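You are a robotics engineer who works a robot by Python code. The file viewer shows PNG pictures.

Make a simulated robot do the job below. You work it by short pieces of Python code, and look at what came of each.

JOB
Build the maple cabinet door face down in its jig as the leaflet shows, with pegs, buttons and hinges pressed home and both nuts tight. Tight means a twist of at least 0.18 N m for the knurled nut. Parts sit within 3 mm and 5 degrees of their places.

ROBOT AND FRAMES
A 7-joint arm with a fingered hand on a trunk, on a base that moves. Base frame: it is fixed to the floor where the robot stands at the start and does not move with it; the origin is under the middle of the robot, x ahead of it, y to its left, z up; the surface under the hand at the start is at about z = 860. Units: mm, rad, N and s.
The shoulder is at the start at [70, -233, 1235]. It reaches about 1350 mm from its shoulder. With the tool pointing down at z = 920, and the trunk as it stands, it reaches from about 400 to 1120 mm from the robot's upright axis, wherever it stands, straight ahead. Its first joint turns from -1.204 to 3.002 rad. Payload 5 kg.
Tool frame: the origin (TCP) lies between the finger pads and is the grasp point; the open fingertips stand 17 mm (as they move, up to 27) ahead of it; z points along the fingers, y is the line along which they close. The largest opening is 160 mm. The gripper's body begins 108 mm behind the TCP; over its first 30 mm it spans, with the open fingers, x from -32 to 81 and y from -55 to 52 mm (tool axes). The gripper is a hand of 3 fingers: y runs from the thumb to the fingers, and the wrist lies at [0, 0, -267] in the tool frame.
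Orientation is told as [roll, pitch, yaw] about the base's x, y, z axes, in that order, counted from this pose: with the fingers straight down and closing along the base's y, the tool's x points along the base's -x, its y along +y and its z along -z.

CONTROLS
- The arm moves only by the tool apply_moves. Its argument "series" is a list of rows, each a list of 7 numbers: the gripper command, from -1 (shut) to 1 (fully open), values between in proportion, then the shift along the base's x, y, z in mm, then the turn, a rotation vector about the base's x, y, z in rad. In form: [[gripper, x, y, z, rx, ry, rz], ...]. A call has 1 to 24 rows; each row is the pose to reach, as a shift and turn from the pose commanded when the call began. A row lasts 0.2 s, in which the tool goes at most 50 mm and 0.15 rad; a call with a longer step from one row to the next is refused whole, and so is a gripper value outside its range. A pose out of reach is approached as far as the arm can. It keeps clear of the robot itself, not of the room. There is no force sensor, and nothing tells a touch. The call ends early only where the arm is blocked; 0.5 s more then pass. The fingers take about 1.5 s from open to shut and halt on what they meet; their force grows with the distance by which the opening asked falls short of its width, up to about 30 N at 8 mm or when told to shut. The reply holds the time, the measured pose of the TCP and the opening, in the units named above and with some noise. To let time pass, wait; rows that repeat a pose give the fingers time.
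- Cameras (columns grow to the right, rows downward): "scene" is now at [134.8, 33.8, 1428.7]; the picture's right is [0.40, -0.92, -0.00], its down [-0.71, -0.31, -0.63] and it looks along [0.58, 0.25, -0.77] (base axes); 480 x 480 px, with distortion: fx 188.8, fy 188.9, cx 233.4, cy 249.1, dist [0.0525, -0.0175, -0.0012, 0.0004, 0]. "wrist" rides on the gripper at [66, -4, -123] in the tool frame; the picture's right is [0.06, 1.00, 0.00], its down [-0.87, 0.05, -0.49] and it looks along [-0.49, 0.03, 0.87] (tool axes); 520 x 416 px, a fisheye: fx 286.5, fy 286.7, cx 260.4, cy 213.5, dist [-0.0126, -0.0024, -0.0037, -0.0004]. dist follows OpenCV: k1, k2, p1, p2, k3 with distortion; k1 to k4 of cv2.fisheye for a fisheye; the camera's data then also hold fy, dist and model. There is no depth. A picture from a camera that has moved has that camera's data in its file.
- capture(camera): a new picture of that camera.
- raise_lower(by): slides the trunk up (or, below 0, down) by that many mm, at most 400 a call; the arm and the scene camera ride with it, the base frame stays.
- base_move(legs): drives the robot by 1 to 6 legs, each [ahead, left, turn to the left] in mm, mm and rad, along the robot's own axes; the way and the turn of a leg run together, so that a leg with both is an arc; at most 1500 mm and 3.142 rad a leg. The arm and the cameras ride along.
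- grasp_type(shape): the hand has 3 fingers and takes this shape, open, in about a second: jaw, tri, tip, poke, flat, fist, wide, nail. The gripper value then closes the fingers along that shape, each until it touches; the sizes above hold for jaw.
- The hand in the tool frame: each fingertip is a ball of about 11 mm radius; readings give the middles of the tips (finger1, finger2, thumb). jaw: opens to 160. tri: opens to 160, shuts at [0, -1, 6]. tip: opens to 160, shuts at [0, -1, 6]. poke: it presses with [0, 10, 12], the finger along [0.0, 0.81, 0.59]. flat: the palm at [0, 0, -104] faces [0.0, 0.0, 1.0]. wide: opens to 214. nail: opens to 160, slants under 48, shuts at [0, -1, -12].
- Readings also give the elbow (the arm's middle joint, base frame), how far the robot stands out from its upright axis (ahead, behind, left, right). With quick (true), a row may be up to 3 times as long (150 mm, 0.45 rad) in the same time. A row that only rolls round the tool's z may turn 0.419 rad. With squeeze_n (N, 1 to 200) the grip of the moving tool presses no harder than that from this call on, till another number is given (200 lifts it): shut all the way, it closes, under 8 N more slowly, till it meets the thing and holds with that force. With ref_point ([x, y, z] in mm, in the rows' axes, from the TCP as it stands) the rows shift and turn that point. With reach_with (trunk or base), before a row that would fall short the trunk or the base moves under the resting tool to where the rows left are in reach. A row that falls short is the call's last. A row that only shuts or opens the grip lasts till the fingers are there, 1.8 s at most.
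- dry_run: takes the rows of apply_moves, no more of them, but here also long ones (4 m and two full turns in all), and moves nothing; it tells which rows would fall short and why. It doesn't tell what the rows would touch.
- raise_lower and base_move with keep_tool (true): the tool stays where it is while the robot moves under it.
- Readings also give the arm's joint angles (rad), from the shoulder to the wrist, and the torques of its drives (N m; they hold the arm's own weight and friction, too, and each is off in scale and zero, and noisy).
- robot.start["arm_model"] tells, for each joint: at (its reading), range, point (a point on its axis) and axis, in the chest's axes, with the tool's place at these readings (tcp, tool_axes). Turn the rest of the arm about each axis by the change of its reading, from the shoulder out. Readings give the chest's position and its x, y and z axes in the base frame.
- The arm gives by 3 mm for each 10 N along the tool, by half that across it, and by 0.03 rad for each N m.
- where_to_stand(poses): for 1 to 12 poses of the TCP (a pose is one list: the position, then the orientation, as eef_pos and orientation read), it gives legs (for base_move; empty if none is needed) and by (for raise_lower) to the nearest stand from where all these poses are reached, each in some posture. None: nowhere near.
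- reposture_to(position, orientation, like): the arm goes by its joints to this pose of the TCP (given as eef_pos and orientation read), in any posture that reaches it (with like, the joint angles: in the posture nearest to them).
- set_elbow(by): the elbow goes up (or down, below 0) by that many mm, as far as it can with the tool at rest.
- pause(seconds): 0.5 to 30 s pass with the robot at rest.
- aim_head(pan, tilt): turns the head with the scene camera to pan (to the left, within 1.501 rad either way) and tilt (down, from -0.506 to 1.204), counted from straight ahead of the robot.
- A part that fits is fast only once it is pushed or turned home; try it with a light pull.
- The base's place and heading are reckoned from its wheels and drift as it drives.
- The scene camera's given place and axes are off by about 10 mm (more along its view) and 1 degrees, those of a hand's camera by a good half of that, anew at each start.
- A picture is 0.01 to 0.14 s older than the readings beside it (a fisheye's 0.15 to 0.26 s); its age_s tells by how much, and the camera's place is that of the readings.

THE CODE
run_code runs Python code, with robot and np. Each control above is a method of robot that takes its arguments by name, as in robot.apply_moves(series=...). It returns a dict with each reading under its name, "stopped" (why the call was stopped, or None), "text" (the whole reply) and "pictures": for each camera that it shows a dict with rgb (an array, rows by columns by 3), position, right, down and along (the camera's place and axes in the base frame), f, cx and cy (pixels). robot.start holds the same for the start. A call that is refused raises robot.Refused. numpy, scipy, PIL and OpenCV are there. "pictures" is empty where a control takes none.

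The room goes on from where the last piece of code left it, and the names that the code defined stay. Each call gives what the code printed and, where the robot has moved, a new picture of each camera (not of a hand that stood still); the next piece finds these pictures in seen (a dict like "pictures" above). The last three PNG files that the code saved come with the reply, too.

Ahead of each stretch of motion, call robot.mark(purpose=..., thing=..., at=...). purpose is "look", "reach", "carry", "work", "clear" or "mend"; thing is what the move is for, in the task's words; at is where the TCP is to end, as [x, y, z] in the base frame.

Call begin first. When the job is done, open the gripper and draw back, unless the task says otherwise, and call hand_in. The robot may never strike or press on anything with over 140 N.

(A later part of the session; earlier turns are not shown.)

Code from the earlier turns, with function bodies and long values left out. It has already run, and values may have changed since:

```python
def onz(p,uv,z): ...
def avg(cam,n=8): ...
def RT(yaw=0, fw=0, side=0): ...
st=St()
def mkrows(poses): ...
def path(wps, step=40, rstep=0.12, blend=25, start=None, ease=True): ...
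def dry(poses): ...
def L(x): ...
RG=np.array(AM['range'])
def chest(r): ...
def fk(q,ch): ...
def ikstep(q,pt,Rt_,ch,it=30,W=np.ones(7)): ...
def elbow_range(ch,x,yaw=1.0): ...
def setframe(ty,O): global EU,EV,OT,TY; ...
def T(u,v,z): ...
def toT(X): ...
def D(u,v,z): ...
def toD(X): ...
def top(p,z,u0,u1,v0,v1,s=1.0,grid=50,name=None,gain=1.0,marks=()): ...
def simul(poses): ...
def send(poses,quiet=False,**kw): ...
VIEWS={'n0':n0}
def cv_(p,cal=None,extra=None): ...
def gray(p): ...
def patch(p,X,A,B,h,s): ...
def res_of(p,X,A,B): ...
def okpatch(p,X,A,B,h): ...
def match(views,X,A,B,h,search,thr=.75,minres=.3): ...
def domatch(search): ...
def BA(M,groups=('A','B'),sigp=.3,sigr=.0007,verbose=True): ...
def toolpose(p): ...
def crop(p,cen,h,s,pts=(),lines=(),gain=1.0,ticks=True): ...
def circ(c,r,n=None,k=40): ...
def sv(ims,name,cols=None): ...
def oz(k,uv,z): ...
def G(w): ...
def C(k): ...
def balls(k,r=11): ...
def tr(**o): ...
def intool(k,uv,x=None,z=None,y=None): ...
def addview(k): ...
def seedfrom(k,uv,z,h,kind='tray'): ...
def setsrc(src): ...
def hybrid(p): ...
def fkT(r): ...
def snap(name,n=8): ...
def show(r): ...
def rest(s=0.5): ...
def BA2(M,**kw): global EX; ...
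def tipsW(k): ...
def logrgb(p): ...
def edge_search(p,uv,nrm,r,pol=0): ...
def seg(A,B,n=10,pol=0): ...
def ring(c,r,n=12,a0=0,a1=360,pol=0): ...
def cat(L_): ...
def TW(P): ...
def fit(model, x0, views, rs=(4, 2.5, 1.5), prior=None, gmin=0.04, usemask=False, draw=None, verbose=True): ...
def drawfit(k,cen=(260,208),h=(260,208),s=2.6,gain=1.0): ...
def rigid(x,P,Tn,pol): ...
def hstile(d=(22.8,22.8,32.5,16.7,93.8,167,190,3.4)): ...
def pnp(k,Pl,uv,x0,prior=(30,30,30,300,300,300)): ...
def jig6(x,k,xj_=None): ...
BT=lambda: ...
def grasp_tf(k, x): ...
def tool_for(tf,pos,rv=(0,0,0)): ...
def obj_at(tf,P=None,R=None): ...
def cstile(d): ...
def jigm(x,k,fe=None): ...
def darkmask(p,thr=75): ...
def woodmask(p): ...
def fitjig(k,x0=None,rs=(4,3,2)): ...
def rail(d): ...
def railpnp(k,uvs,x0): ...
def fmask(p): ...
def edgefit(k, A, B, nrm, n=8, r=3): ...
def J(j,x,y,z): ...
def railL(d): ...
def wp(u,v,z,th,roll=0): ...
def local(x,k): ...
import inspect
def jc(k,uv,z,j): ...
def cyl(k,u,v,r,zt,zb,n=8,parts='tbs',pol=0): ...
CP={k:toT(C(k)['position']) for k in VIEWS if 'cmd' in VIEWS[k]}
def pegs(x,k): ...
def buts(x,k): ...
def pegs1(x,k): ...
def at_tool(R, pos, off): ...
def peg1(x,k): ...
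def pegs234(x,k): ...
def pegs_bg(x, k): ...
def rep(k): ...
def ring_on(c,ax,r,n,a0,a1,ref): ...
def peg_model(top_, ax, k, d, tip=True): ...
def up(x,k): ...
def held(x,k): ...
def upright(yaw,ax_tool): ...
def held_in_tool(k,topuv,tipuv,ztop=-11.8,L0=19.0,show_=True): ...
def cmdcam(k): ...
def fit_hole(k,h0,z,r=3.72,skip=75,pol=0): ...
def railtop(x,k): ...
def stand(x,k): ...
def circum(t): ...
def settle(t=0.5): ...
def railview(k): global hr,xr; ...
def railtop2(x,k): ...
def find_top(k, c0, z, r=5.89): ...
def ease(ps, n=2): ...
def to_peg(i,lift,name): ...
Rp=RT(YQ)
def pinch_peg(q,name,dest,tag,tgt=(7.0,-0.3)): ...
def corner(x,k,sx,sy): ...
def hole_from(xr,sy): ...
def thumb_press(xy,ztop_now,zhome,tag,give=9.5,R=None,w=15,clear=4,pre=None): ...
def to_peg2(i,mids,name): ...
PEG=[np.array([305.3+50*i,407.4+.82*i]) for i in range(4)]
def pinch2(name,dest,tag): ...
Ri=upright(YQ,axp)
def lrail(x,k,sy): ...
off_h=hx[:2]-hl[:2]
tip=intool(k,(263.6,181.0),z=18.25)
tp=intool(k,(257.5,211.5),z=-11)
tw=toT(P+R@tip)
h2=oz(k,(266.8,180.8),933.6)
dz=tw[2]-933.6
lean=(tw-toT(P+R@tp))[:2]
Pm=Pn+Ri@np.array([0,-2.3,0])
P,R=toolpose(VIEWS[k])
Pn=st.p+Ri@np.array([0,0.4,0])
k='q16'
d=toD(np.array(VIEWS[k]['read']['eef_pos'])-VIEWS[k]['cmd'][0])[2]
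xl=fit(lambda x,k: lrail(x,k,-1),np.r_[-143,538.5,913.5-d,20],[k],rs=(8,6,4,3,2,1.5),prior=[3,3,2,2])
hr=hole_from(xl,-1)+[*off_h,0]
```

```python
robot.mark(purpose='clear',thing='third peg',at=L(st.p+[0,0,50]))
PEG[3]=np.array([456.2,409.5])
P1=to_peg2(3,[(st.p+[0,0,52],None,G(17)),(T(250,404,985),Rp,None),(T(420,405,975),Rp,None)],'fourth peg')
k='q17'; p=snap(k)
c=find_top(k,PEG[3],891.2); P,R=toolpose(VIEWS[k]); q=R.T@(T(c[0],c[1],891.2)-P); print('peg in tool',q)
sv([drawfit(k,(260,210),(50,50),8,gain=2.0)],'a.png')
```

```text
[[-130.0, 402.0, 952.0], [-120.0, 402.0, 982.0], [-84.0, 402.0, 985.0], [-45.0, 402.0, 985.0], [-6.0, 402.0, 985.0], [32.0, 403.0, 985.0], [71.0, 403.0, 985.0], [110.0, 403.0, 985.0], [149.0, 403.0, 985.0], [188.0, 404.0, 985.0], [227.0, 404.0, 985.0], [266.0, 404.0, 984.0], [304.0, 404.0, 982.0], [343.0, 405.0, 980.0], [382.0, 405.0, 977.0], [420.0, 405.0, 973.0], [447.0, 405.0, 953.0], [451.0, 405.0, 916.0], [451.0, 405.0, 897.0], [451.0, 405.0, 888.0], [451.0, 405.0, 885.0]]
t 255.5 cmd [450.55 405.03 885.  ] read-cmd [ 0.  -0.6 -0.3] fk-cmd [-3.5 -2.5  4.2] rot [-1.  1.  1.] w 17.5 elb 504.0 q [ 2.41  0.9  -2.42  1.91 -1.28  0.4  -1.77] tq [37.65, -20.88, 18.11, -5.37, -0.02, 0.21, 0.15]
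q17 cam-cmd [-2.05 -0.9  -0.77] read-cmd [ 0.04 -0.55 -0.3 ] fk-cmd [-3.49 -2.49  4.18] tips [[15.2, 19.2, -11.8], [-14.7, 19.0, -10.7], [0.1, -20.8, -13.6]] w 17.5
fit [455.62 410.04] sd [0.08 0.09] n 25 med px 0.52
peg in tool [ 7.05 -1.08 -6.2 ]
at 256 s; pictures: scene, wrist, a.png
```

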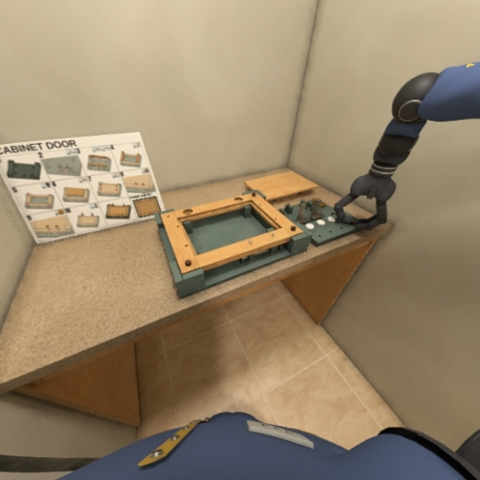

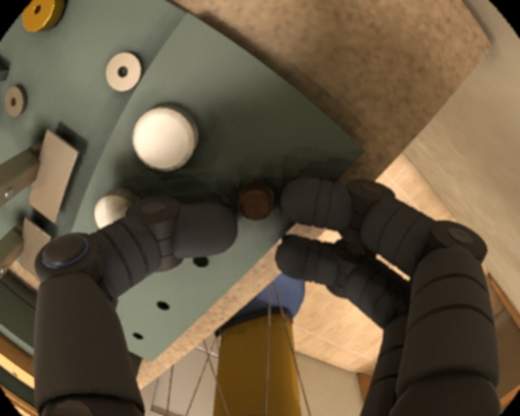

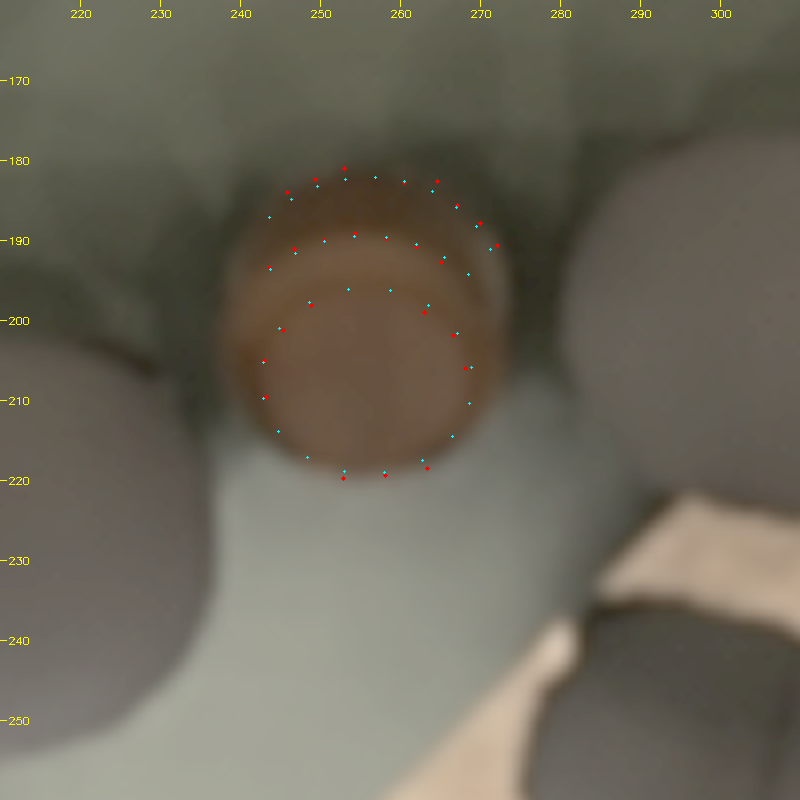

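```python
src=inspect.getsource(send).replace('eu>508','eu>518'); exec(src)
P1=st.p+Rp@np.array([0.4,-0.4,0]); P1[2]=879.3
send([(P1+[0,0,1],Rp,G(17)),(P1,Rp,G(17))])
pinch2('fourth peg',T(-150,660,935),'q18')
```

```text
t 256.2 cmd [450.64 405.58 879.3 ] read-cmd [-0.  -0.2  0.9] fk-cmd [-2.8 -2.3  4.6] rot [-1.  1.  1.] w 17.2 elb 506.0 q [ 2.4   0.9  -2.42  1.91 -1.28  0.4  -1.77] tq [36.0, -20.07, 17.86, -4.94, 0.11, 0.21, 0.21]
t 257.5 cmd [450.64 405.58 879.3 ] read-cmd [-0.3  0.   0.7] fk-cmd [-4.  -2.2  4.3] rot [-1.  1.  1.] w 9.8 elb 506.0 q [ 2.4   0.9  -2.42  1.91 -1.28  0.4  -1.77] tq [37.31, -20.7, 17.2, -5.45, -0.38, 0.26, 0.14]
q18a cam-cmd [-2.67  0.14  0.84] read-cmd [-0.28  0.03  0.7 ] fk-cmd [-3.96 -2.24  4.26] tips [[14.6, 16.4, -11.9], [-14.7, 13.3, -12.6], [0.0, -15.7, -14.4]] w 9.8
t 259.2 cmd [450.17 406.23 929.3 ] read-cmd [-0.6 -0.5  1.4] fk-cmd [-2.3 -3.2  4.6] rot [-1.  1.  1.] w 8.0 elb 496.0 q [ 2.46  0.89 -2.39  1.89 -1.35  0.46 -1.8 ] tq [37.19, -21.72, 18.14, -6.55, -0.07, 0.26, 0.16]
q18 cam-cmd [-1.25 -1.77  1.81] read-cmd [-0.63 -0.54  1.4 ] fk-cmd [-2.33 -3.16  4.62] tips [[14.9, 14.7, -10.3], [-14.9, 13.6, -11.6], [0.0, -15.9, -13.2]] w 8.0
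at 259 s; pictures: scene, wrist, a.png
```

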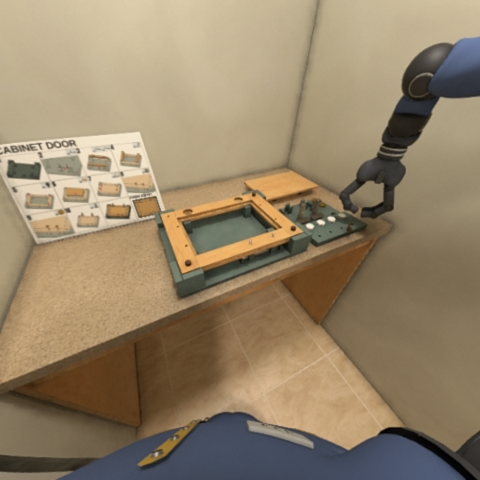

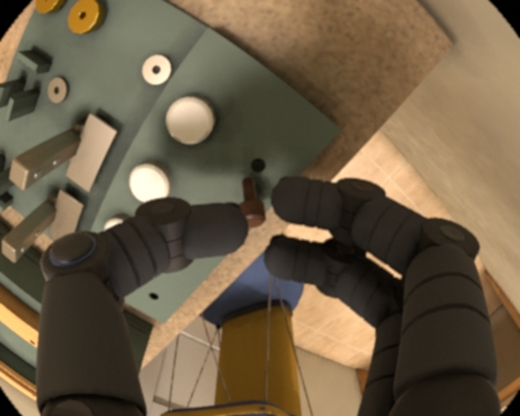

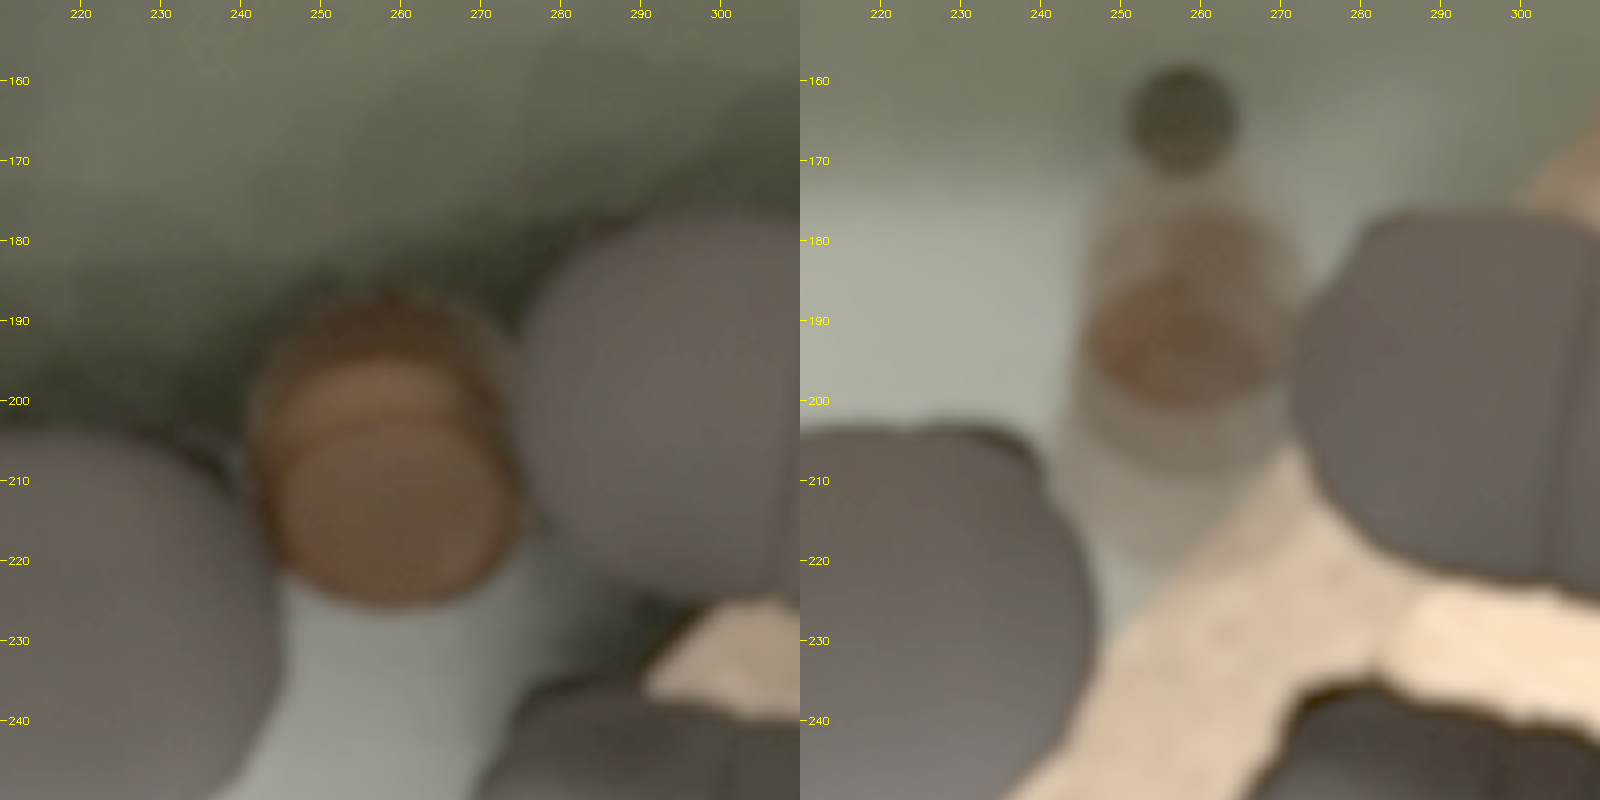

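```python
show(settle(1.0))
k='q19'; p=snap(k); CP[k]=toT(C(k)['position'])
sv([crop(C(k),(260,208),(130,110),4,gain=1.6)],'a.png')
```

```text
t 261.8 cmd [450.17 406.23 929.3 ] read-cmd [-0.7 -0.6  1.2] fk-cmd [-3.  -2.8  4.9] rot [-1.  1.  1.] w 7.8 elb 496.0 q [ 2.46  0.89 -2.39  1.89 -1.35  0.46 -1.8 ] tq [37.14, -21.68, 18.22, -6.24, -0.07, 0.22, 0.2]
q19 cam-cmd [-1.38 -1.93  1.78] read-cmd [-0.66 -0.63  1.2 ] fk-cmd [-2.99 -2.8   4.93] tips [[14.9, 14.7, -10.3], [-14.9, 14.9, -10.9], [0.0, -15.9, -13.2]] w 7.8
at 262 s; pictures: scene, wrist, a.png
```

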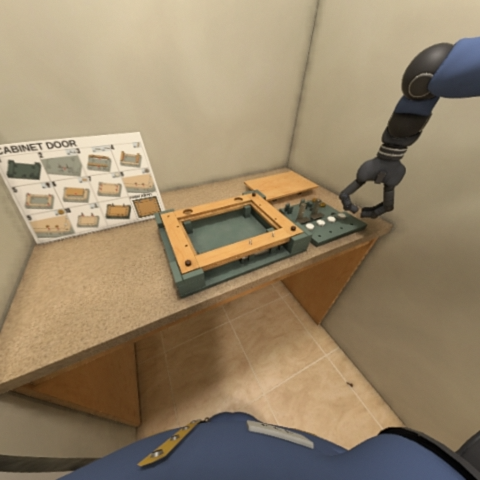

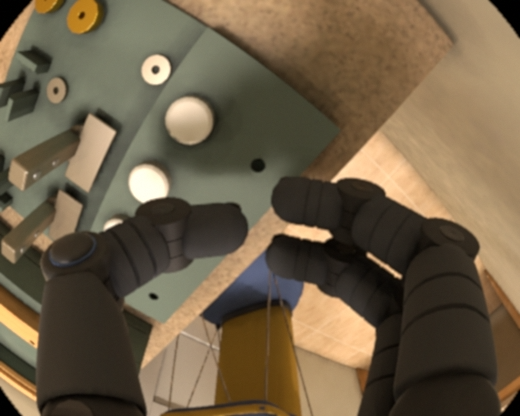

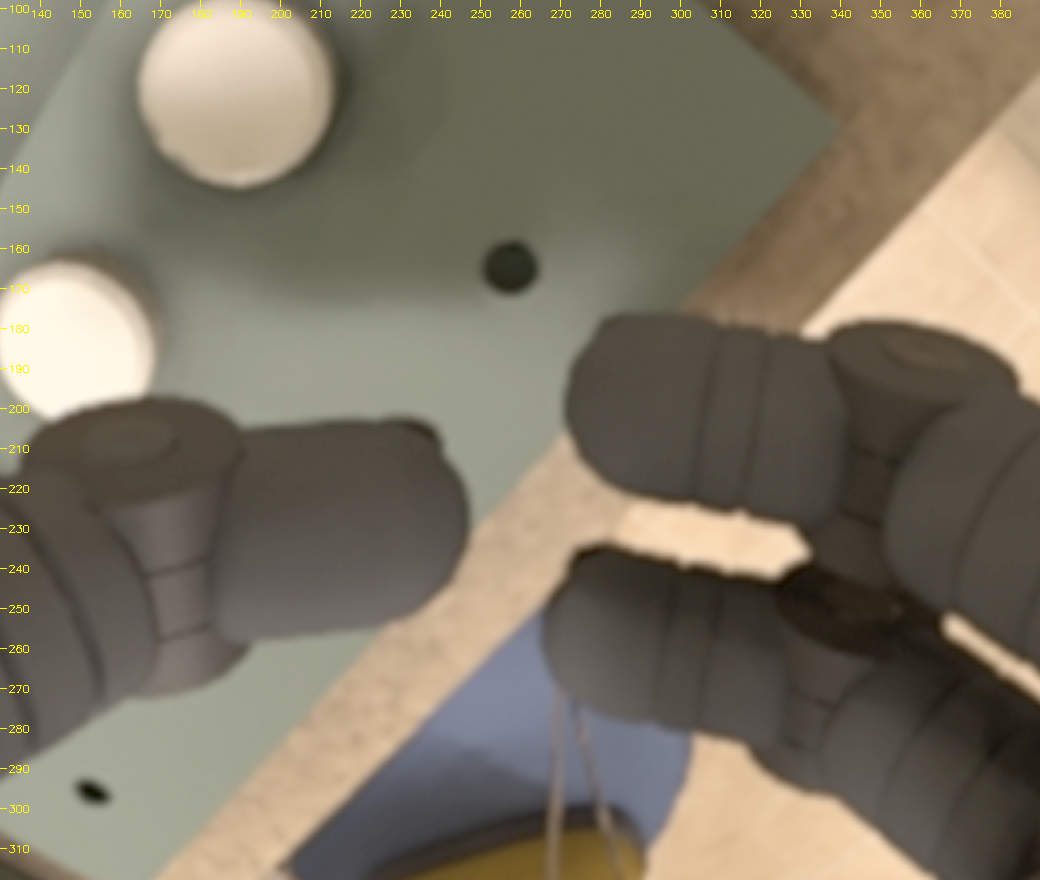

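```python
S6=avg('scene',10)
sv([crop(S6,(349,384),(40,40),10,gain=1.0),crop(S6,(300,340),(150,130),3)],'a.png')
X=onz(S6,(349.5,384),5); print(X,toT(X), toT(S6['position']))
r=st.last
for key in ('robot x, y, heading','stands out','chest position','chest axes','trunk travel left (down, up)','head pan, tilt','elbow','joint angles'): print(key,r[key])
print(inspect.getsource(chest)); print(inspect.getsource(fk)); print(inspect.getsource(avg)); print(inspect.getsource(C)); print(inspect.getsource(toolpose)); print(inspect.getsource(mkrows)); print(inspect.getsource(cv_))
```

```text
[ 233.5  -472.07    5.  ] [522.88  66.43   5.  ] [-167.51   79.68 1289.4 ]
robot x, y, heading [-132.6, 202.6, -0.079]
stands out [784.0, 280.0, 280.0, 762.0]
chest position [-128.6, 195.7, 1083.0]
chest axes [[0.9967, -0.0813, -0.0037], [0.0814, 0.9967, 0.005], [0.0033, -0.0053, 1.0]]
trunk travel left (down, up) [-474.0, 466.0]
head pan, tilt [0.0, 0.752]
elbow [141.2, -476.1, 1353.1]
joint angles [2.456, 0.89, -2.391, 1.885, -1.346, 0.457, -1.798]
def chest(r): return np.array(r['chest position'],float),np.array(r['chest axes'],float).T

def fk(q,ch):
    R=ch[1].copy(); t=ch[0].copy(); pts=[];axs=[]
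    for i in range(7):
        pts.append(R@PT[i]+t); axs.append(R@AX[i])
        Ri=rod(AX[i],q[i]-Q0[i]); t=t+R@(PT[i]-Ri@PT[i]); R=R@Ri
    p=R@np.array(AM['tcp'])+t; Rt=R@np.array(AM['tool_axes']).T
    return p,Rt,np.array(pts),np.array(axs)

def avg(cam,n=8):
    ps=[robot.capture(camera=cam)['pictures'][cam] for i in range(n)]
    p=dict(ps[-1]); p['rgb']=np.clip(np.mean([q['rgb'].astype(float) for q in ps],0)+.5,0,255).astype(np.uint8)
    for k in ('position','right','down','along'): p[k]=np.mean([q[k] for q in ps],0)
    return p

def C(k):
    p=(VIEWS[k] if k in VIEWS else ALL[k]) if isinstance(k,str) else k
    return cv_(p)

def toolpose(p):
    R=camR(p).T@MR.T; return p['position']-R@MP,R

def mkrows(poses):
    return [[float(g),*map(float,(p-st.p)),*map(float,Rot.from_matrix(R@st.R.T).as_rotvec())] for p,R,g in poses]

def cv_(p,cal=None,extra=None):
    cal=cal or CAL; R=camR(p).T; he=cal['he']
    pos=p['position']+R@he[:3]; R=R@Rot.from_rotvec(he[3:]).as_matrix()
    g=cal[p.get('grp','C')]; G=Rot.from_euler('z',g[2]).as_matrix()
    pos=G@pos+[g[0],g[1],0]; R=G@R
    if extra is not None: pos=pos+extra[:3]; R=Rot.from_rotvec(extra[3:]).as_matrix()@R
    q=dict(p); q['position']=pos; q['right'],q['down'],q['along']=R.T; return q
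at 262 s; pictures: a.png
```

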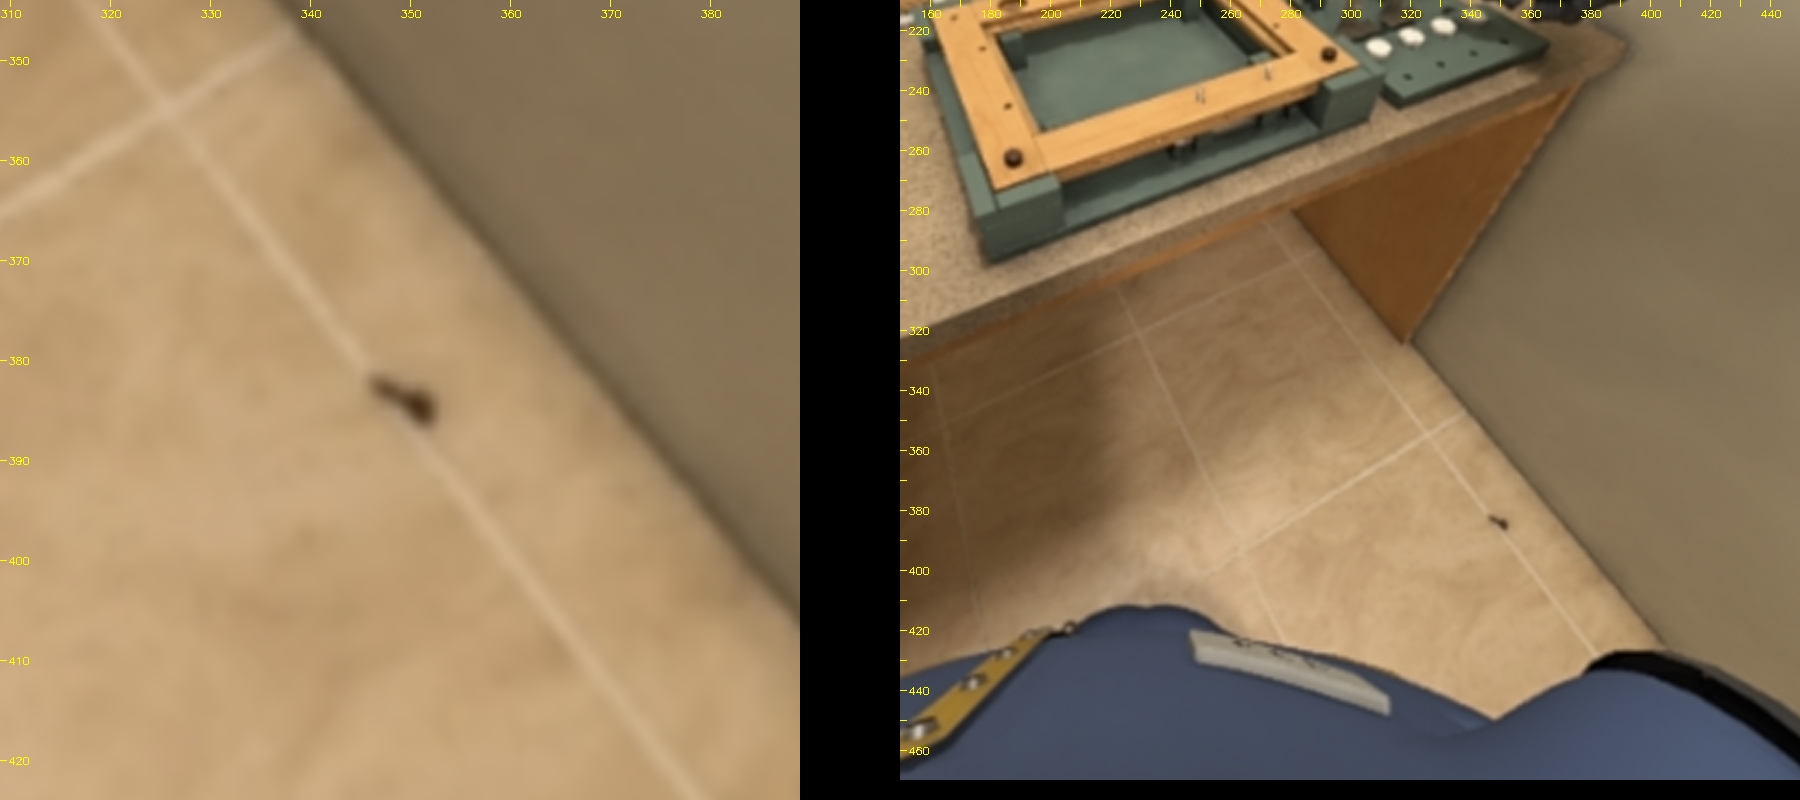

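```python
for uv in ((337,345),(350,360.5),(365,379.5),(380,397.5),(389,407)): print('wall',toT(onz(S6,uv,0)))
print('tip',toT(onz(S6,(346.3,382.2),3)),'head',toT(onz(S6,(351.5,385),8)))
print('side panel foot',toT(onz(S6,(319,324),0)),toT(onz(S6,(282,280),0)))
print('table edge',toT(onz(S6,(392,224),858)),toT(onz(S6,(300,262),858)),toT(onz(S6,(160,315),858)))
print('pegs (check)',toT(onz(S6,(187.7,262),943)),toT(onz(S6,(293,227.5),943)))
k='q19'; print('table corner by wrist',oz(k,(453,42),858.3),oz(k,(330,178),858.3),oz(k,(383,125),858.3))
r=st.last; q=np.array(r['joint angles']); p_,R_,pts,axs=fk(q,chest(r)); print(toT(pts).round(0))
print(toT(np.r_[r['robot x, y, heading'][:2],0]))
```

```text
wall [621.83 245.44   0.  ]
wall [624.04 149.61   0.  ]
wall [621.72  47.39   0.  ]
wall [623.67 -40.62   0.  ]
wall [629.74 -85.92   0.  ]
tip [514.6  79.4   3. ] head [527.5   58.86   8.  ]
side panel foot [615.95 395.86   0.  ] [604.31 813.4    0.  ]
table edge [610.66 376.86 858.  ] [180.84 360.13 858.  ] [-238.5   359.77  858.  ]
pegs (check) [-141.41  420.03  943.  ] [183.73 427.62 943.  ]
table corner by wrist [622.72 361.79 858.3 ] [475.65 359.49 858.3 ] [531.08 358.25 858.3 ]
[[ -69.  -52. 1083.]
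 [  11.  -88. 1082.]
 [ 159.  -80. 1164.]
 [ 502.  -25. 1352.]
 [ 409.  385. 1285.]
 [ 447.  401. 1201.]
 [ 448.  402. 1146.]]
[-235.38  -52.96    0.  ]
at 262 s; pictures: none, as the robot has not moved
```

```python
r0=st.last; ch0=chest(r0); q0=np.array(r0['joint angles']); offk=fk(q0,ch0)[0]-np.array(r0['eef_pos'])
def chz(dz): return (ch0[0]+[0,0,dz],ch0[1])
def family(P,R,dz,n=120,seed=0):
    rng=np.random.default_rng(seed); out=[]
    for i in range(n):
        qi=RG[:,0]+rng.random(7)*(RG[:,1]-RG[:,0]); q,e=ikstep(qi,P+offk,R,chz(dz),it=60)
        if e<1: out.append(np.r_[q,toT(fk(q,chz(dz))[2][3])])
    out=np.array(out); return out[np.argsort(out[:,2])] if len(out) else out
np.set_printoptions(linewidth=200)
for name,P,yaw,dz in (('floor I',T(527,59,0),0.98,-200),('floor I',T(527,59,0),0.98,-100),('floor I',T(527,59,0),0.98,-400)):
    F=family(P,RT(yaw),dz); print(name,dz,len(F)); print(F[::max(1,len(F)//12)].round(2))
```

```text
floor I -200 71
[[   1.26    1.12   -2.57    1.58   -0.3    -0.15   -0.96  562.64  -69.43  770.  ]
 [   1.26    1.12   -2.57    1.58   -0.3    -0.15   -0.96  562.63  -69.46  769.99]
 [   1.19    1.16   -2.44    1.58   -0.36   -0.16   -1.01  561.14  -94.32  761.69]
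 [   0.18    1.23   -1.01    1.55   -0.74   -0.32   -1.36  506.84 -246.17  667.31]
 [  -0.15    1.09   -0.47    1.52   -0.92   -0.45   -1.52  454.28 -294.69  603.41]
 [  -0.2     0.43    0.52    1.44   -1.39   -1.1    -2.09  210.41 -249.11  381.32]
 [   0.01   -0.01    0.79    1.55    0.66   -1.54    1.86   39.67  -66.29  320.76]
 [  -0.01   -0.02    0.82    1.57    0.42   -1.55    2.07   31.9   -74.48  320.17]
 [  -0.02   -0.01    0.94    1.57   -0.44   -1.55    2.81   36.34  -88.48  320.19]
 [  -0.01    0.05    0.98    1.52   -0.96   -1.53   -3.     67.31  -97.88  322.51]
 [   0.64   -0.1     1.57    1.46    1.29   -0.9     0.52  129.28  227.25  431.17]
 [   0.76   -0.08    1.74    1.48    1.22   -0.78    0.42  157.92  264.56  468.71]
 [   1.08    0.09    2.24    1.52    0.92   -0.46    0.11  280.51  318.63  600.97]
 [   1.26    0.3     2.56    1.55    0.67   -0.28   -0.13  382.31  290.26  691.82]
 [   1.27    0.3     2.57    1.55    0.66   -0.28   -0.14  384.56  288.97  693.67]]
floor I -100 73
[[   1.06    0.95   -2.57    1.35   -0.15   -0.07   -0.87  532.54   -7.56  785.47]
 [   1.05    0.96   -2.53    1.35   -0.17   -0.08   -0.89  533.11  -14.24  784.38]
 [   0.72    1.09   -1.91    1.34   -0.42   -0.15   -1.17  524.4  -119.03  752.93]
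 [   0.05    1.02   -0.8     1.3    -0.74   -0.36   -1.59  451.78 -239.56  666.48]
 [  -0.21    0.57    0.18    1.25   -0.99   -0.84   -2.2   267.3  -271.38  515.99]
 [  -0.08    0.1     0.8     1.33   -0.5    -1.31    3.     79.14 -136.17  425.83]
 [   0.     -0.      0.88    1.35    0.02   -1.35    2.41   45.67  -75.51  420.82]
 [   0.15   -0.06    1.      1.31    0.63   -1.28    1.7    48.59   12.37  429.87]
 [   0.46   -0.09    1.42    1.25    0.98   -1.      1.     99.03  149.81  479.81]
 [   0.59   -0.07    1.65    1.25    0.99   -0.85    0.79  133.72  200.2   514.59]
 [   0.84    0.03    2.08    1.27    0.89   -0.56    0.45  221.29  262.09  594.72]
 [   1.07    0.27    2.56    1.31    0.65   -0.28    0.05  349.5   259.61  696.4 ]
 [   1.07    0.27    2.57    1.31    0.65   -0.28    0.05  349.86  259.47  696.66]]
floor I -400 82
[[   1.76    1.48   -2.57    1.91   -0.79   -0.23   -1.08  550.29 -249.14  661.58]
 [   1.74    1.49   -2.55    1.91   -0.79   -0.23   -1.08  550.04 -249.88  660.83]
 [   1.36    1.51   -2.13    1.91   -0.84   -0.25   -1.1   545.08 -263.26  646.89]
 [  -1.15    2.26   -0.27    1.94   -0.06   -0.11   -0.74  550.43   34.61  789.1 ]
 [  -1.15    2.26   -0.27    1.94   -0.06   -0.11   -0.74  550.46   34.49  789.06]
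 [  -0.43    1.12    0.13    1.86   -1.37   -0.49   -1.29  447.24 -355.33  447.33]
 [  -1.15    1.72    0.28    1.92   -0.71   -0.21   -1.04  557.74 -223.33  685.1 ]
 [  -0.14    0.17    0.62    1.92    0.58   -1.96    2.16   95.26 -174.65  132.74]
 [   0.29   -0.12    1.29    1.91   -0.84   -2.      2.83   48.42   83.55  147.62]
 [   1.08   -0.04    1.81    1.85    1.46   -0.54   -0.1   226.23  355.42  409.98]
 [   1.09   -0.03    1.82    1.85    1.45   -0.53   -0.1   228.55  357.13  414.64]
 [   1.24    0.02    1.98    1.87    1.27   -0.44   -0.15  266.64  373.28  484.68]
 [   1.4     0.11    2.17    1.89    1.06   -0.34   -0.23  319.48  369.27  568.25]
 [   1.74    0.46    2.55    1.93    0.51   -0.16   -0.47  456.42  252.78  735.83]]
at 262 s; pictures: none, as the robot has not moved
```

```python
def fam2(P,R,dz,j3s=(-2.56,-2.3,-2.0,-1.6,-1.2,-0.8,-0.4),qs=None):
    out=[]; q=np.array([1.0,1.0,-2.5,1.3,-0.2,-0.1,-0.9]) if qs is None else qs.copy()
    W=np.ones(7); W[2]=0
    for j3 in j3s:
        q[2]=j3; q,e=ikstep(q,P+offk,R,chz(dz),it=80,W=W); out.append(np.r_[q,toT(fk(q,chz(dz))[2][3]),e])
    return np.array(out)
for dz in (0,60,110):
    print(dz); print(fam2(T(527,59,0),RT(0.98),dz).round(2))
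for P in ((300,220,930),(250,200,750),(280,170,550),(350,130,350),(430,90,180)):
    print(P); print(fam2(T(*P),RT(1.4),0,qs=np.array([2.2,0.8,-2.4,2.0,-1.2,0.4,-1.2])).round(2))
```

```text
0
[[   0.86    0.78   -2.56    1.05   -0.04    0.03   -0.76  476.53   27.15  787.07    0.  ]
 [   0.78    0.85   -2.3     1.05   -0.17    0.02   -0.94  482.2   -17.26  782.15    0.  ]
 [   0.65    0.9    -2.      1.04   -0.3    -0.02   -1.12  479.59  -62.54  771.05    0.  ]
 [   0.46    0.93   -1.6     1.02   -0.44   -0.09   -1.34  465.   -113.85  750.23    0.01]
 [   0.27    0.91   -1.2     1.01   -0.56   -0.18   -1.56  439.52 -156.86  723.65    0.01]
 [   0.1     0.84   -0.8     0.99   -0.66   -0.31   -1.79  401.94 -191.94  690.76    0.01]
 [  -0.03    0.73   -0.4     0.97   -0.74   -0.47   -2.05  349.43 -215.56  650.95    0.01]]
60
[[   0.73    0.66   -2.56    0.81    0.02    0.13   -0.68  424.84   32.09  779.82    0.  ]
 [   0.66    0.72   -2.3     0.81   -0.11    0.12   -0.89  431.5    -1.68  777.9     0.  ]
 [   0.57    0.76   -2.      0.8    -0.25    0.09   -1.11  430.75  -38.01  770.34    0.  ]
 [   0.43    0.78   -1.6     0.77   -0.4     0.01   -1.39  418.63  -80.13  754.      0.01]
 [   0.28    0.77   -1.2     0.75   -0.53   -0.09   -1.66  396.26 -114.46  732.62    0.01]
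 [   0.16    0.71   -0.8     0.72   -0.62   -0.24   -1.93  364.73 -140.68  707.54    0.01]
 [   0.06    0.62   -0.4     0.71   -0.66   -0.42   -2.23  323.74 -157.66  679.48    0.01]]
110
[[  0.57   0.55  -2.56   0.5    0.07   0.26  -0.59 356.22  17.12 760.16   0.  ]
 [  0.53   0.58  -2.3    0.5   -0.07   0.26  -0.83 360.71   1.08 760.16   0.  ]
 [  0.48   0.6   -2.     0.48  -0.22   0.24  -1.1  359.01 -16.76 755.52   0.01]
 [  0.4    0.6   -1.6    0.43  -0.39   0.17  -1.45 347.65 -34.2  744.29   0.03]
 [  0.33   0.57  -1.2    0.36  -0.51   0.05  -1.79 331.34 -41.48 731.72   0.04]
 [  0.29   0.54  -0.8    0.3   -0.57  -0.1   -2.13 317.54 -44.28 722.17   0.02]
 [  0.23   0.5   -0.4    0.3   -0.57  -0.29  -2.46 305.38 -57.03 713.49   0.01]]
(300, 220, 930)
[[   2.85    1.01   -2.56    2.45   -1.27    0.5    -0.62  485.72 -168.53 1374.71    0.  ]
 [   2.67    1.11   -2.3     2.45   -1.44    0.5    -0.62  520.17 -155.61 1313.66    0.  ]
 [   2.43    1.17   -2.      2.5    -1.47    0.46   -0.52  543.41 -133.32 1260.74   46.57]
 [   2.06    1.36   -1.6     2.51   -1.47    0.4    -0.59  561.64 -184.14 1152.     97.86]
 [   1.66    1.5    -1.2     2.51   -1.47    0.38   -0.72  549.72 -251.42 1100.04  115.96]
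 [   1.26    1.58   -0.8     2.51   -1.47    0.39   -0.8   535.59 -292.36 1098.43  118.94]
 [   0.87    1.64   -0.4     2.51   -1.47    0.42   -0.83  524.89 -314.95 1122.54  114.72]]
(250, 200, 750)
[[   2.41    1.     -2.56    2.51   -1.1     0.12   -0.51  529.92  -58.42 1299.66   24.77]
 [   2.23    1.1    -2.3     2.51   -1.27    0.12   -0.51  553.91  -72.16 1231.87   25.  ]
 [   2.      1.16   -2.      2.51   -1.42    0.12   -0.5   567.26  -77.67 1170.77   25.2 ]
 [   1.64    1.3    -1.6     2.51   -1.47    0.1    -0.6   572.41 -132.98 1092.02   44.63]
 [   1.26    1.39   -1.2     2.51   -1.47    0.08   -0.7   563.92 -190.84 1051.32   66.52]
 [   0.87    1.44   -0.8     2.51   -1.47    0.08   -0.77  554.39 -228.34 1034.8    79.48]
 [   0.49    1.46   -0.4     2.51   -1.47    0.09   -0.82  545.91 -256.52 1030.65   88.98]]
(280, 170, 550)
[[   1.92    1.11   -2.56    2.42   -0.98   -0.37   -0.7   569.71  -48.48 1142.58    0.  ]
 [   1.73    1.2    -2.3     2.42   -1.12   -0.38   -0.71  574.21  -84.93 1092.69    0.  ]
 [   1.49    1.25   -2.      2.41   -1.24   -0.39   -0.72  572.76 -111.6  1048.22    0.  ]
 [   1.16    1.27   -1.6     2.41   -1.37   -0.4    -0.72  565.95 -135.78  998.66    0.01]
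 [   0.81    1.27   -1.2     2.41   -1.47   -0.4    -0.75  554.24 -164.03  954.54    5.33]
 [   0.45    1.29   -0.8     2.41   -1.47   -0.42   -0.85  538.01 -212.42  927.57   23.54]
 [   0.08    1.27   -0.4     2.41   -1.47   -0.42   -0.95  516.26 -260.59  903.32   42.09]]
(350, 130, 350)
[[   1.52    1.13   -2.56    2.07   -0.61   -0.45   -1.1   571.52  -57.48 1035.56    0.01]
 [   1.34    1.21   -2.3     2.07   -0.72   -0.48   -1.15  568.63 -105.88 1004.88    0.  ]
 [   1.11    1.26   -2.      2.06   -0.82   -0.5    -1.19  561.29 -143.93  976.07    0.  ]
 [   0.78    1.29   -1.6     2.06   -0.92   -0.53   -1.23  548.64 -181.14  942.79    0.01]
 [   0.45    1.27   -1.2     2.05   -1.02   -0.56   -1.27  531.86 -213.17  908.57    0.01]
 [   0.14    1.21   -0.8     2.04   -1.14   -0.6    -1.31  505.48 -246.48  864.43    0.02]
 [  -0.11    1.07   -0.4     2.03   -1.34   -0.68   -1.37  453.06 -282.92  793.19    0.  ]]
(430, 90, 180)
[[   1.22    1.01   -2.56    1.68   -0.29   -0.29   -1.26  551.73  -17.59  941.2     0.  ]
 [   1.07    1.1    -2.3     1.67   -0.4    -0.32   -1.36  551.    -73.59  922.87    0.  ]
 [   0.87    1.16   -2.      1.67   -0.5    -0.35   -1.45  543.33 -122.27  901.65    0.  ]
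 [   0.58    1.18   -1.6     1.66   -0.61   -0.4    -1.55  527.1  -172.66  873.46    0.01]
 [   0.29    1.17   -1.2     1.65   -0.71   -0.45   -1.65  504.03 -216.2   842.34    0.01]
 [   0.02    1.1    -0.8     1.64   -0.82   -0.52   -1.76  468.63 -258.87  802.3     0.02]
 [  -0.2     0.95   -0.4     1.62   -0.96   -0.64   -1.91  407.48 -300.    743.5     0.  ]]
at 262 s; pictures: none, as the robot has not moved
```

```python
def at_j3(P,R,dz,j3,q):
    W=np.ones(7); W[2]=0; q=q.copy(); q[2]=j3
    q,e=ikstep(q,P+offk,R,chz(dz),it=80,W=W); return q,toT(fk(q,chz(dz))[2][3]),e
for dz in (0,250):
  for v in (240,):
    print('dz',dz,'v',v)
    for z in (1000,900,800,700,600,500,400,300,200,100,0):
        row=[]
        for u in (-50,50,150,250,350,450):
            q,el,e=at_j3(T(u,v,z),RT(1.4),dz,-2.35,np.array([2.0,0.6,-2.4,2.0,-0.9,0.1,-0.7]))
            row.append(f'{el[0]:4.0f},{el[1]:4.0f},{el[2]:5.0f} e{e:3.0f} j4 {q[3]:.2f}')
        print(z,' | '.join(row))
```

```text
dz 0 v 240
1000  177, -29, 1617 e 37 j4 2.51 |  279, -69, 1577 e 25 j4 2.51 |  394,-110, 1495 e  7 j4 2.51 |  465,-144, 1411 e  0 j4 2.43 |  501,-161, 1350 e 22 j4 2.31 |  525,-169, 1297 e 81 j4 2.15
900  111,  81, 1610 e 50 j4 2.51 |  305,  62, 1539 e 53 j4 2.51 |  433, -17, 1448 e 34 j4 2.51 |  501,-103, 1360 e  0 j4 2.51 |  532,-153, 1287 e  0 j4 2.35 |  545,-168, 1243 e 47 j4 2.17
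800  127, 227, 1534 e 58 j4 2.51 |  338, 180, 1454 e 61 j4 2.51 |  469,  64, 1374 e 42 j4 2.51 |  530, -55, 1299 e  5 j4 2.51 |  551,-134, 1236 e  0 j4 2.38 |  556,-175, 1196 e  4 j4 2.19
700  171, 345, 1405 e 45 j4 2.51 |  372, 263, 1335 e 48 j4 2.51 |  495, 123, 1280 e 29 j4 2.51 |  549, -14, 1231 e  0 j4 2.49 |  564,-109, 1188 e  0 j4 2.35 |  564,-162, 1160 e  0 j4 2.17
600  228, 407, 1241 e 12 j4 2.51 |  400, 302, 1200 e 15 j4 2.51 |  509, 157, 1178 e  0 j4 2.51 |  559,  20, 1160 e  0 j4 2.41 |  571, -79, 1143 e  0 j4 2.28 |  570,-136, 1130 e  0 j4 2.11
500  280, 407, 1082 e  0 j4 2.41 |  420, 299, 1074 e  0 j4 2.42 |  513, 167, 1081 e  0 j4 2.38 |  558,  46, 1090 e  0 j4 2.29 |  572, -44, 1095 e  0 j4 2.17 |  574, -97, 1096 e  0 j4 2.01
400  312, 372,  960 e  0 j4 2.25 |  427, 276,  975 e  0 j4 2.25 |  506, 167, 1000 e  0 j4 2.22 |  549,  69, 1024 e  0 j4 2.14 |  567,  -5, 1042 e  0 j4 2.03 |  572, -52, 1053 e  0 j4 1.89
300  324, 329,  870 e  0 j4 2.06 |  421, 251,  896 e  0 j4 2.07 |  489, 167,  928 e  0 j4 2.04 |  531,  91,  959 e  0 j4 1.97 |  552,  33,  983 e  0 j4 1.87 |  562,  -4,  998 e  0 j4 1.73
200  318, 290,  799 e  0 j4 1.86 |  400, 231,  829 e  0 j4 1.87 |  462, 168,  862 e  0 j4 1.84 |  502, 112,  893 e  0 j4 1.78 |  526,  69,  917 e  0 j4 1.68 |  538,  41,  933 e  0 j4 1.55
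100  293, 256,  738 e  0 j4 1.63 |  366, 214,  766 e  0 j4 1.64 |  422, 170,  796 e  0 j4 1.62 |  461, 130,  824 e  0 j4 1.56 |  486,  99,  845 e  0 j4 1.46 |  499,  79,  857 e  0 j4 1.32
0  251, 225,  681 e  0 j4 1.37 |  317, 197,  705 e  0 j4 1.38 |  368, 168,  730 e  0 j4 1.35 |  405, 140,  751 e  0 j4 1.29 |  429, 118,  766 e  0 j4 1.18 |  438, 104,  769 e  0 j4 1.01
dz 250 v 240
1000  146, 292, 1726 e 54 j4 2.51 |  355, 227, 1648 e 57 j4 2.51 |  483,  97, 1578 e 38 j4 2.51 |  541, -34, 1516 e  2 j4 2.51 |  558,-122, 1461 e  0 j4 2.37 |  560,-171, 1427 e  0 j4 2.18
900  199, 384, 1576 e 31 j4 2.51 |  387, 288, 1518 e 34 j4 2.51 |  503, 143, 1479 e 16 j4 2.51 |  555,   4, 1445 e  0 j4 2.46 |  568, -95, 1416 e  0 j4 2.32 |  567,-150, 1395 e  0 j4 2.14
800  256, 414, 1408 e  0 j4 2.48 |  411, 305, 1384 e  0 j4 2.49 |  513, 164, 1378 e  0 j4 2.45 |  560,  33, 1374 e  0 j4 2.36 |  573, -62, 1369 e  0 j4 2.23 |  573,-118, 1364 e  0 j4 2.06
700  299, 392, 1266 e  0 j4 2.33 |  426, 288, 1271 e  0 j4 2.34 |  511, 168, 1289 e  0 j4 2.30 |  555,  57, 1307 e  0 j4 2.22 |  571, -25, 1319 e  0 j4 2.10 |  574, -75, 1326 e  0 j4 1.95
600  321, 350, 1162 e  0 j4 2.16 |  426, 263, 1184 e  0 j4 2.17 |  499, 167, 1213 e  0 j4 2.13 |  541,  80, 1242 e  0 j4 2.06 |  561,  14, 1263 e  0 j4 1.96 |  568, -27, 1277 e  0 j4 1.82
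500  323, 309, 1083 e  0 j4 1.96 |  412, 240, 1112 e  0 j4 1.97 |  477, 167, 1145 e  0 j4 1.95 |  518, 102, 1176 e  0 j4 1.88 |  541,  52, 1201 e  0 j4 1.78 |  552,  20, 1217 e  0 j4 1.64
400  308, 273, 1018 e  0 j4 1.75 |  385, 222, 1047 e  0 j4 1.76 |  443, 169, 1079 e  0 j4 1.74 |  483, 122, 1109 e  0 j4 1.67 |  508,  85, 1132 e  0 j4 1.57 |  521,  61, 1146 e  0 j4 1.44
300  275, 241,  959 e  0 j4 1.51 |  344, 206,  986 e  0 j4 1.52 |  397, 169, 1013 e  0 j4 1.49 |  436, 136, 1038 e  0 j4 1.43 |  460, 110, 1057 e  0 j4 1.32 |  472,  93, 1065 e  0 j4 1.18
200  221, 209,  902 e  0 j4 1.21 |  284, 187,  924 e  0 j4 1.23 |  334, 164,  945 e  0 j4 1.20 |  369, 141,  963 e  0 j4 1.12 |  389, 123,  973 e  0 j4 1.00 |  393, 110,  969 e  0 j4 0.81
100  133, 166,  845 e  0 j4 0.81 |  193, 157,  859 e  0 j4 0.82 |  236, 143,  871 e  0 j4 0.78 |  261, 127,  876 e  0 j4 0.67 |  251, 108,  863 e  0 j4 0.42 |  205,  81,  831 e 31 j4 0.03
0   23, 108,  805 e 35 j4 0.33 |   74, 106,  808 e 33 j4 0.33 |  124, 102,  815 e 41 j4 0.33 |  112,  80,  805 e 65 j4 0.09 |  143,  72,  809 e 87 j4 0.03 |  184,  69,  820 e121 j4 0.03
at 262 s; pictures: none, as the robot has not moved
```

```python
robot.mark(purpose='mend',thing='fourth peg on the floor',at=L(T(520,62,2)))
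YF=0.98
ps=path([(T(430,402,990),None,G(24)),(T(90,370,1015),RT(1.3),None)],step=42,blend=25); print(simul(ps))
send(ps,squeeze_n=200)
r=robot.raise_lower(by=330,keep_tool=True); st.last=r; print(r['stopped']); show(r); print(toT(np.array(r['elbow'])),r['chest position'])
```

```text
(array([ 2.48,  0.62, -1.94,  2.3 , -1.22,  0.67, -0.06]), np.float64(496.77637058576465), np.float64(0.00488803174779965))
t 264.6 cmd [  90.  370. 1015.] read-cmd [-1.1 -0.6 -1.5] fk-cmd [-2.8 -2.   1.7] rot [-1. -3.  6.] w 20.9 elb 400.0 q [ 2.48  0.61 -1.94  2.3  -1.21  0.66 -0.06] tq [30.44, -8.58, 14.03, -9.23, -0.17, 0.14, 0.12]
None
t 269.9 cmd [  90.  370. 1015.] read-cmd [ 0.6  0.6 -1.7] fk-cmd [  -2.7   -3.2 -327.3] rot [-2. -0.  7.] w 20.9 elb 428.0 q [ 1.98  0.51 -2.19  2.36 -1.04 -0.02  0.  ] tq [42.92, -2.73, 14.81, 0.6, -0.06, 0.27, 0.22]
[ 427.93  240.72 1593.5 ] [-127.0, 195.5, 1411.4]
at 270 s; pictures: scene, wrist
```

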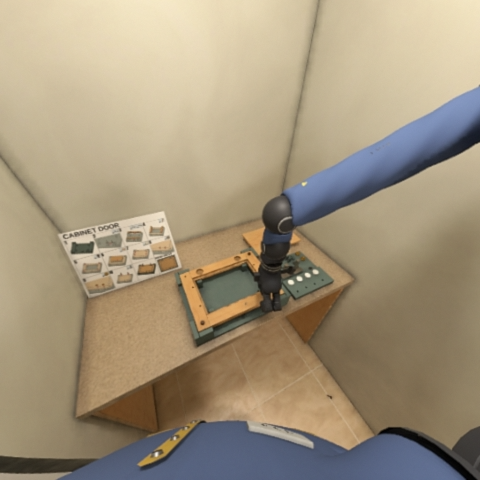

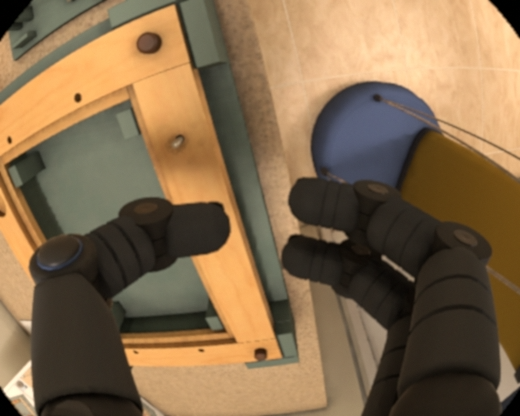

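```python
def elbows(ps):
    r=st.last; ch=chest(r); q=np.array(r['joint angles']); off=fk(q,ch)[0]-np.array(r['eef_pos'])
    for p,R,g in ps:
        q,e=ikstep(q,p+off,R,ch); pts=toT(fk(q,ch)[2]); print(toT(p).round(0),'elb',pts[3].round(0),'e',round(e,1),q.round(2))
Rf=RT(YF)
ps=path([(T(85,240,965),RT(1.15),None),(T(80,228,900),Rf,None),(T(85,220,620),None,None)],step=42,blend=30)
elbows(ps); _=dry(ps)
```

```text
[  89.  351. 1008.] elb [ 438.  237. 1587.] e 0.0 [ 1.97  0.53 -2.2   2.4  -1.04 -0.05  0.05]
[ 88. 313. 993.] elb [ 445.  235. 1574.] e 0.0 [ 1.95  0.54 -2.22  2.47 -1.04 -0.12  0.13]
[ 86. 276. 979.] elb [ 353.  277. 1673.] e 5.9 [ 2.14  0.33 -2.57  2.51 -0.67 -0.19  0.19]
[ 85. 244. 959.] elb [ 370.  286. 1635.] e 20.7 [ 2.06  0.35 -2.57  2.51 -0.7  -0.23  0.23]
[ 82. 232. 923.] elb [ 382.  301. 1584.] e 14.9 [ 1.96  0.36 -2.57  2.51 -0.72 -0.34  0.33]
[ 80. 228. 883.] elb [ 392.  312. 1531.] e 0.0 [ 1.86  0.37 -2.57  2.51 -0.75 -0.46  0.39]
[ 81. 226. 843.] elb [ 403.  312. 1480.] e 0.0 [ 1.76  0.39 -2.56  2.46 -0.76 -0.52  0.35]
[ 82. 225. 802.] elb [ 411.  311. 1435.] e 0.0 [ 1.68  0.4  -2.57  2.4  -0.75 -0.56  0.29]
[ 82. 224. 762.] elb [ 416.  305. 1392.] e 0.0 [ 1.6   0.42 -2.57  2.33 -0.73 -0.59  0.23]
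[ 83. 223. 721.] elb [ 418.  299. 1353.] e 0.0 [ 1.52  0.43 -2.57  2.26 -0.71 -0.62  0.17]
[ 84. 222. 681.] elb [ 418.  292. 1317.] e 0.0 [ 1.45  0.43 -2.57  2.19 -0.67 -0.63  0.11]
[ 85. 221. 640.] elb [ 416.  284. 1283.] e 0.0 [ 1.38  0.43 -2.56  2.12 -0.63 -0.64  0.05]
[ 85. 220. 620.] elb [ 414.  281. 1267.] e 0.0 [ 1.35  0.43 -2.57  2.08 -0.61 -0.64  0.02]
would fall short: row 3, 4, 5 (row 3: joint 4 at its end (1 is at the shoulder); short by 7.0 mm and 0.0 rad; another posture of the arm reaches the last pose; with reach_with the robot looks for a place from which the rows are in reach)
fingertips at the last pose, as now bent (base frame): [[207.0, -17.0, 630.0], [215.0, 13.0, 630.0], [256.0, -13.0, 632.0]]
at 270 s; pictures: scene, wrist
```

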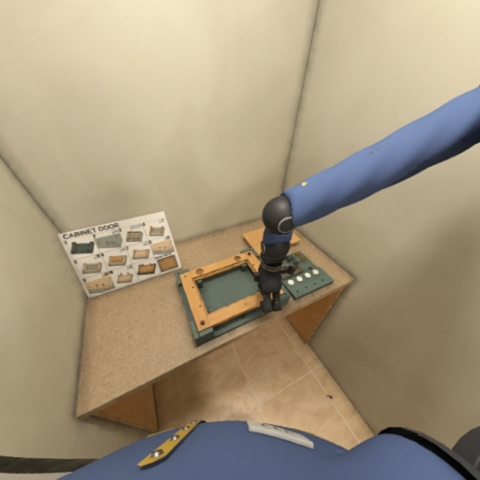

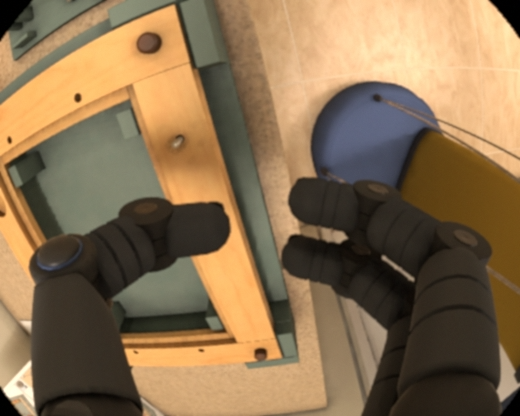

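```python
ps=path([(T(90,315,970),RT(1.15),None),(T(92,262,905),Rf,None),(T(95,240,830),None,None),(T(100,225,620),None,None)],step=42,blend=30)
elbows(ps); r=dry(ps)
if 'would fall short' not in r['text']:
    send(ps); print(toT(np.array(st.last['elbow'])))
```

```text
[  90.  355. 1002.] elb [ 438.  240. 1583.] e 0.0 [ 1.97  0.52 -2.2   2.39 -1.04 -0.06  0.06]
[ 90. 324. 977.] elb [ 445.  242. 1560.] e 0.0 [ 1.92  0.53 -2.23  2.43 -1.03 -0.14  0.16]
[ 91. 296. 947.] elb [ 450.  246. 1532.] e 0.0 [ 1.87  0.54 -2.27  2.46 -1.02 -0.23  0.25]
[ 92. 272. 916.] elb [ 456.  249. 1499.] e 0.0 [ 1.8   0.54 -2.3   2.47 -1.01 -0.33  0.33]
[ 93. 255. 880.] elb [ 460.  251. 1463.] e 0.0 [ 1.73  0.55 -2.34  2.46 -0.99 -0.41  0.33]
[ 95. 244. 841.] elb [ 463.  250. 1425.] e 0.0 [ 1.66  0.55 -2.37  2.42 -0.97 -0.48  0.28]
[ 96. 238. 802.] elb [ 464.  248. 1389.] e 0.0 [ 1.58  0.56 -2.39  2.37 -0.93 -0.54  0.22]
[ 97. 235. 761.] elb [ 464.  245. 1354.] e 0.0 [ 1.51  0.56 -2.41  2.31 -0.89 -0.58  0.16]
[ 98. 232. 721.] elb [ 462.  240. 1322.] e 0.0 [ 1.45  0.56 -2.42  2.24 -0.84 -0.61  0.09]
[ 99. 229. 681.] elb [ 458.  235. 1291.] e 0.0 [ 1.38  0.56 -2.43  2.18 -0.78 -0.63  0.02]
[100. 226. 640.] elb [ 453.  230. 1262.] e 0.0 [ 1.32  0.55 -2.44  2.1  -0.73 -0.64 -0.04]
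[100. 225. 620.] elb [ 450.  228. 1248.] e 0.0 [ 1.29  0.55 -2.44  2.07 -0.7  -0.64 -0.07]
every row is in reach
fingertips at the last pose, as now bent (base frame): [[217.0, -29.0, 630.0], [224.0, 0.0, 630.0], [265.0, -26.0, 632.0]]
t 272.8 cmd [100. 225. 620.] read-cmd [-1.3 -1.  -2.8] fk-cmd [  -3.6   -1.7 -330.4] rot [-2.  0.  5.] w 20.9 elb 452.0 q [ 1.26  0.57 -2.39  2.05 -0.73 -0.65 -0.1 ] tq [37.98, 4.92, 10.19, 9.74, -0.02, 0.1, 0.23]
[ 452.14  213.88 1239.3 ]
at 273 s; pictures: scene, wrist
```

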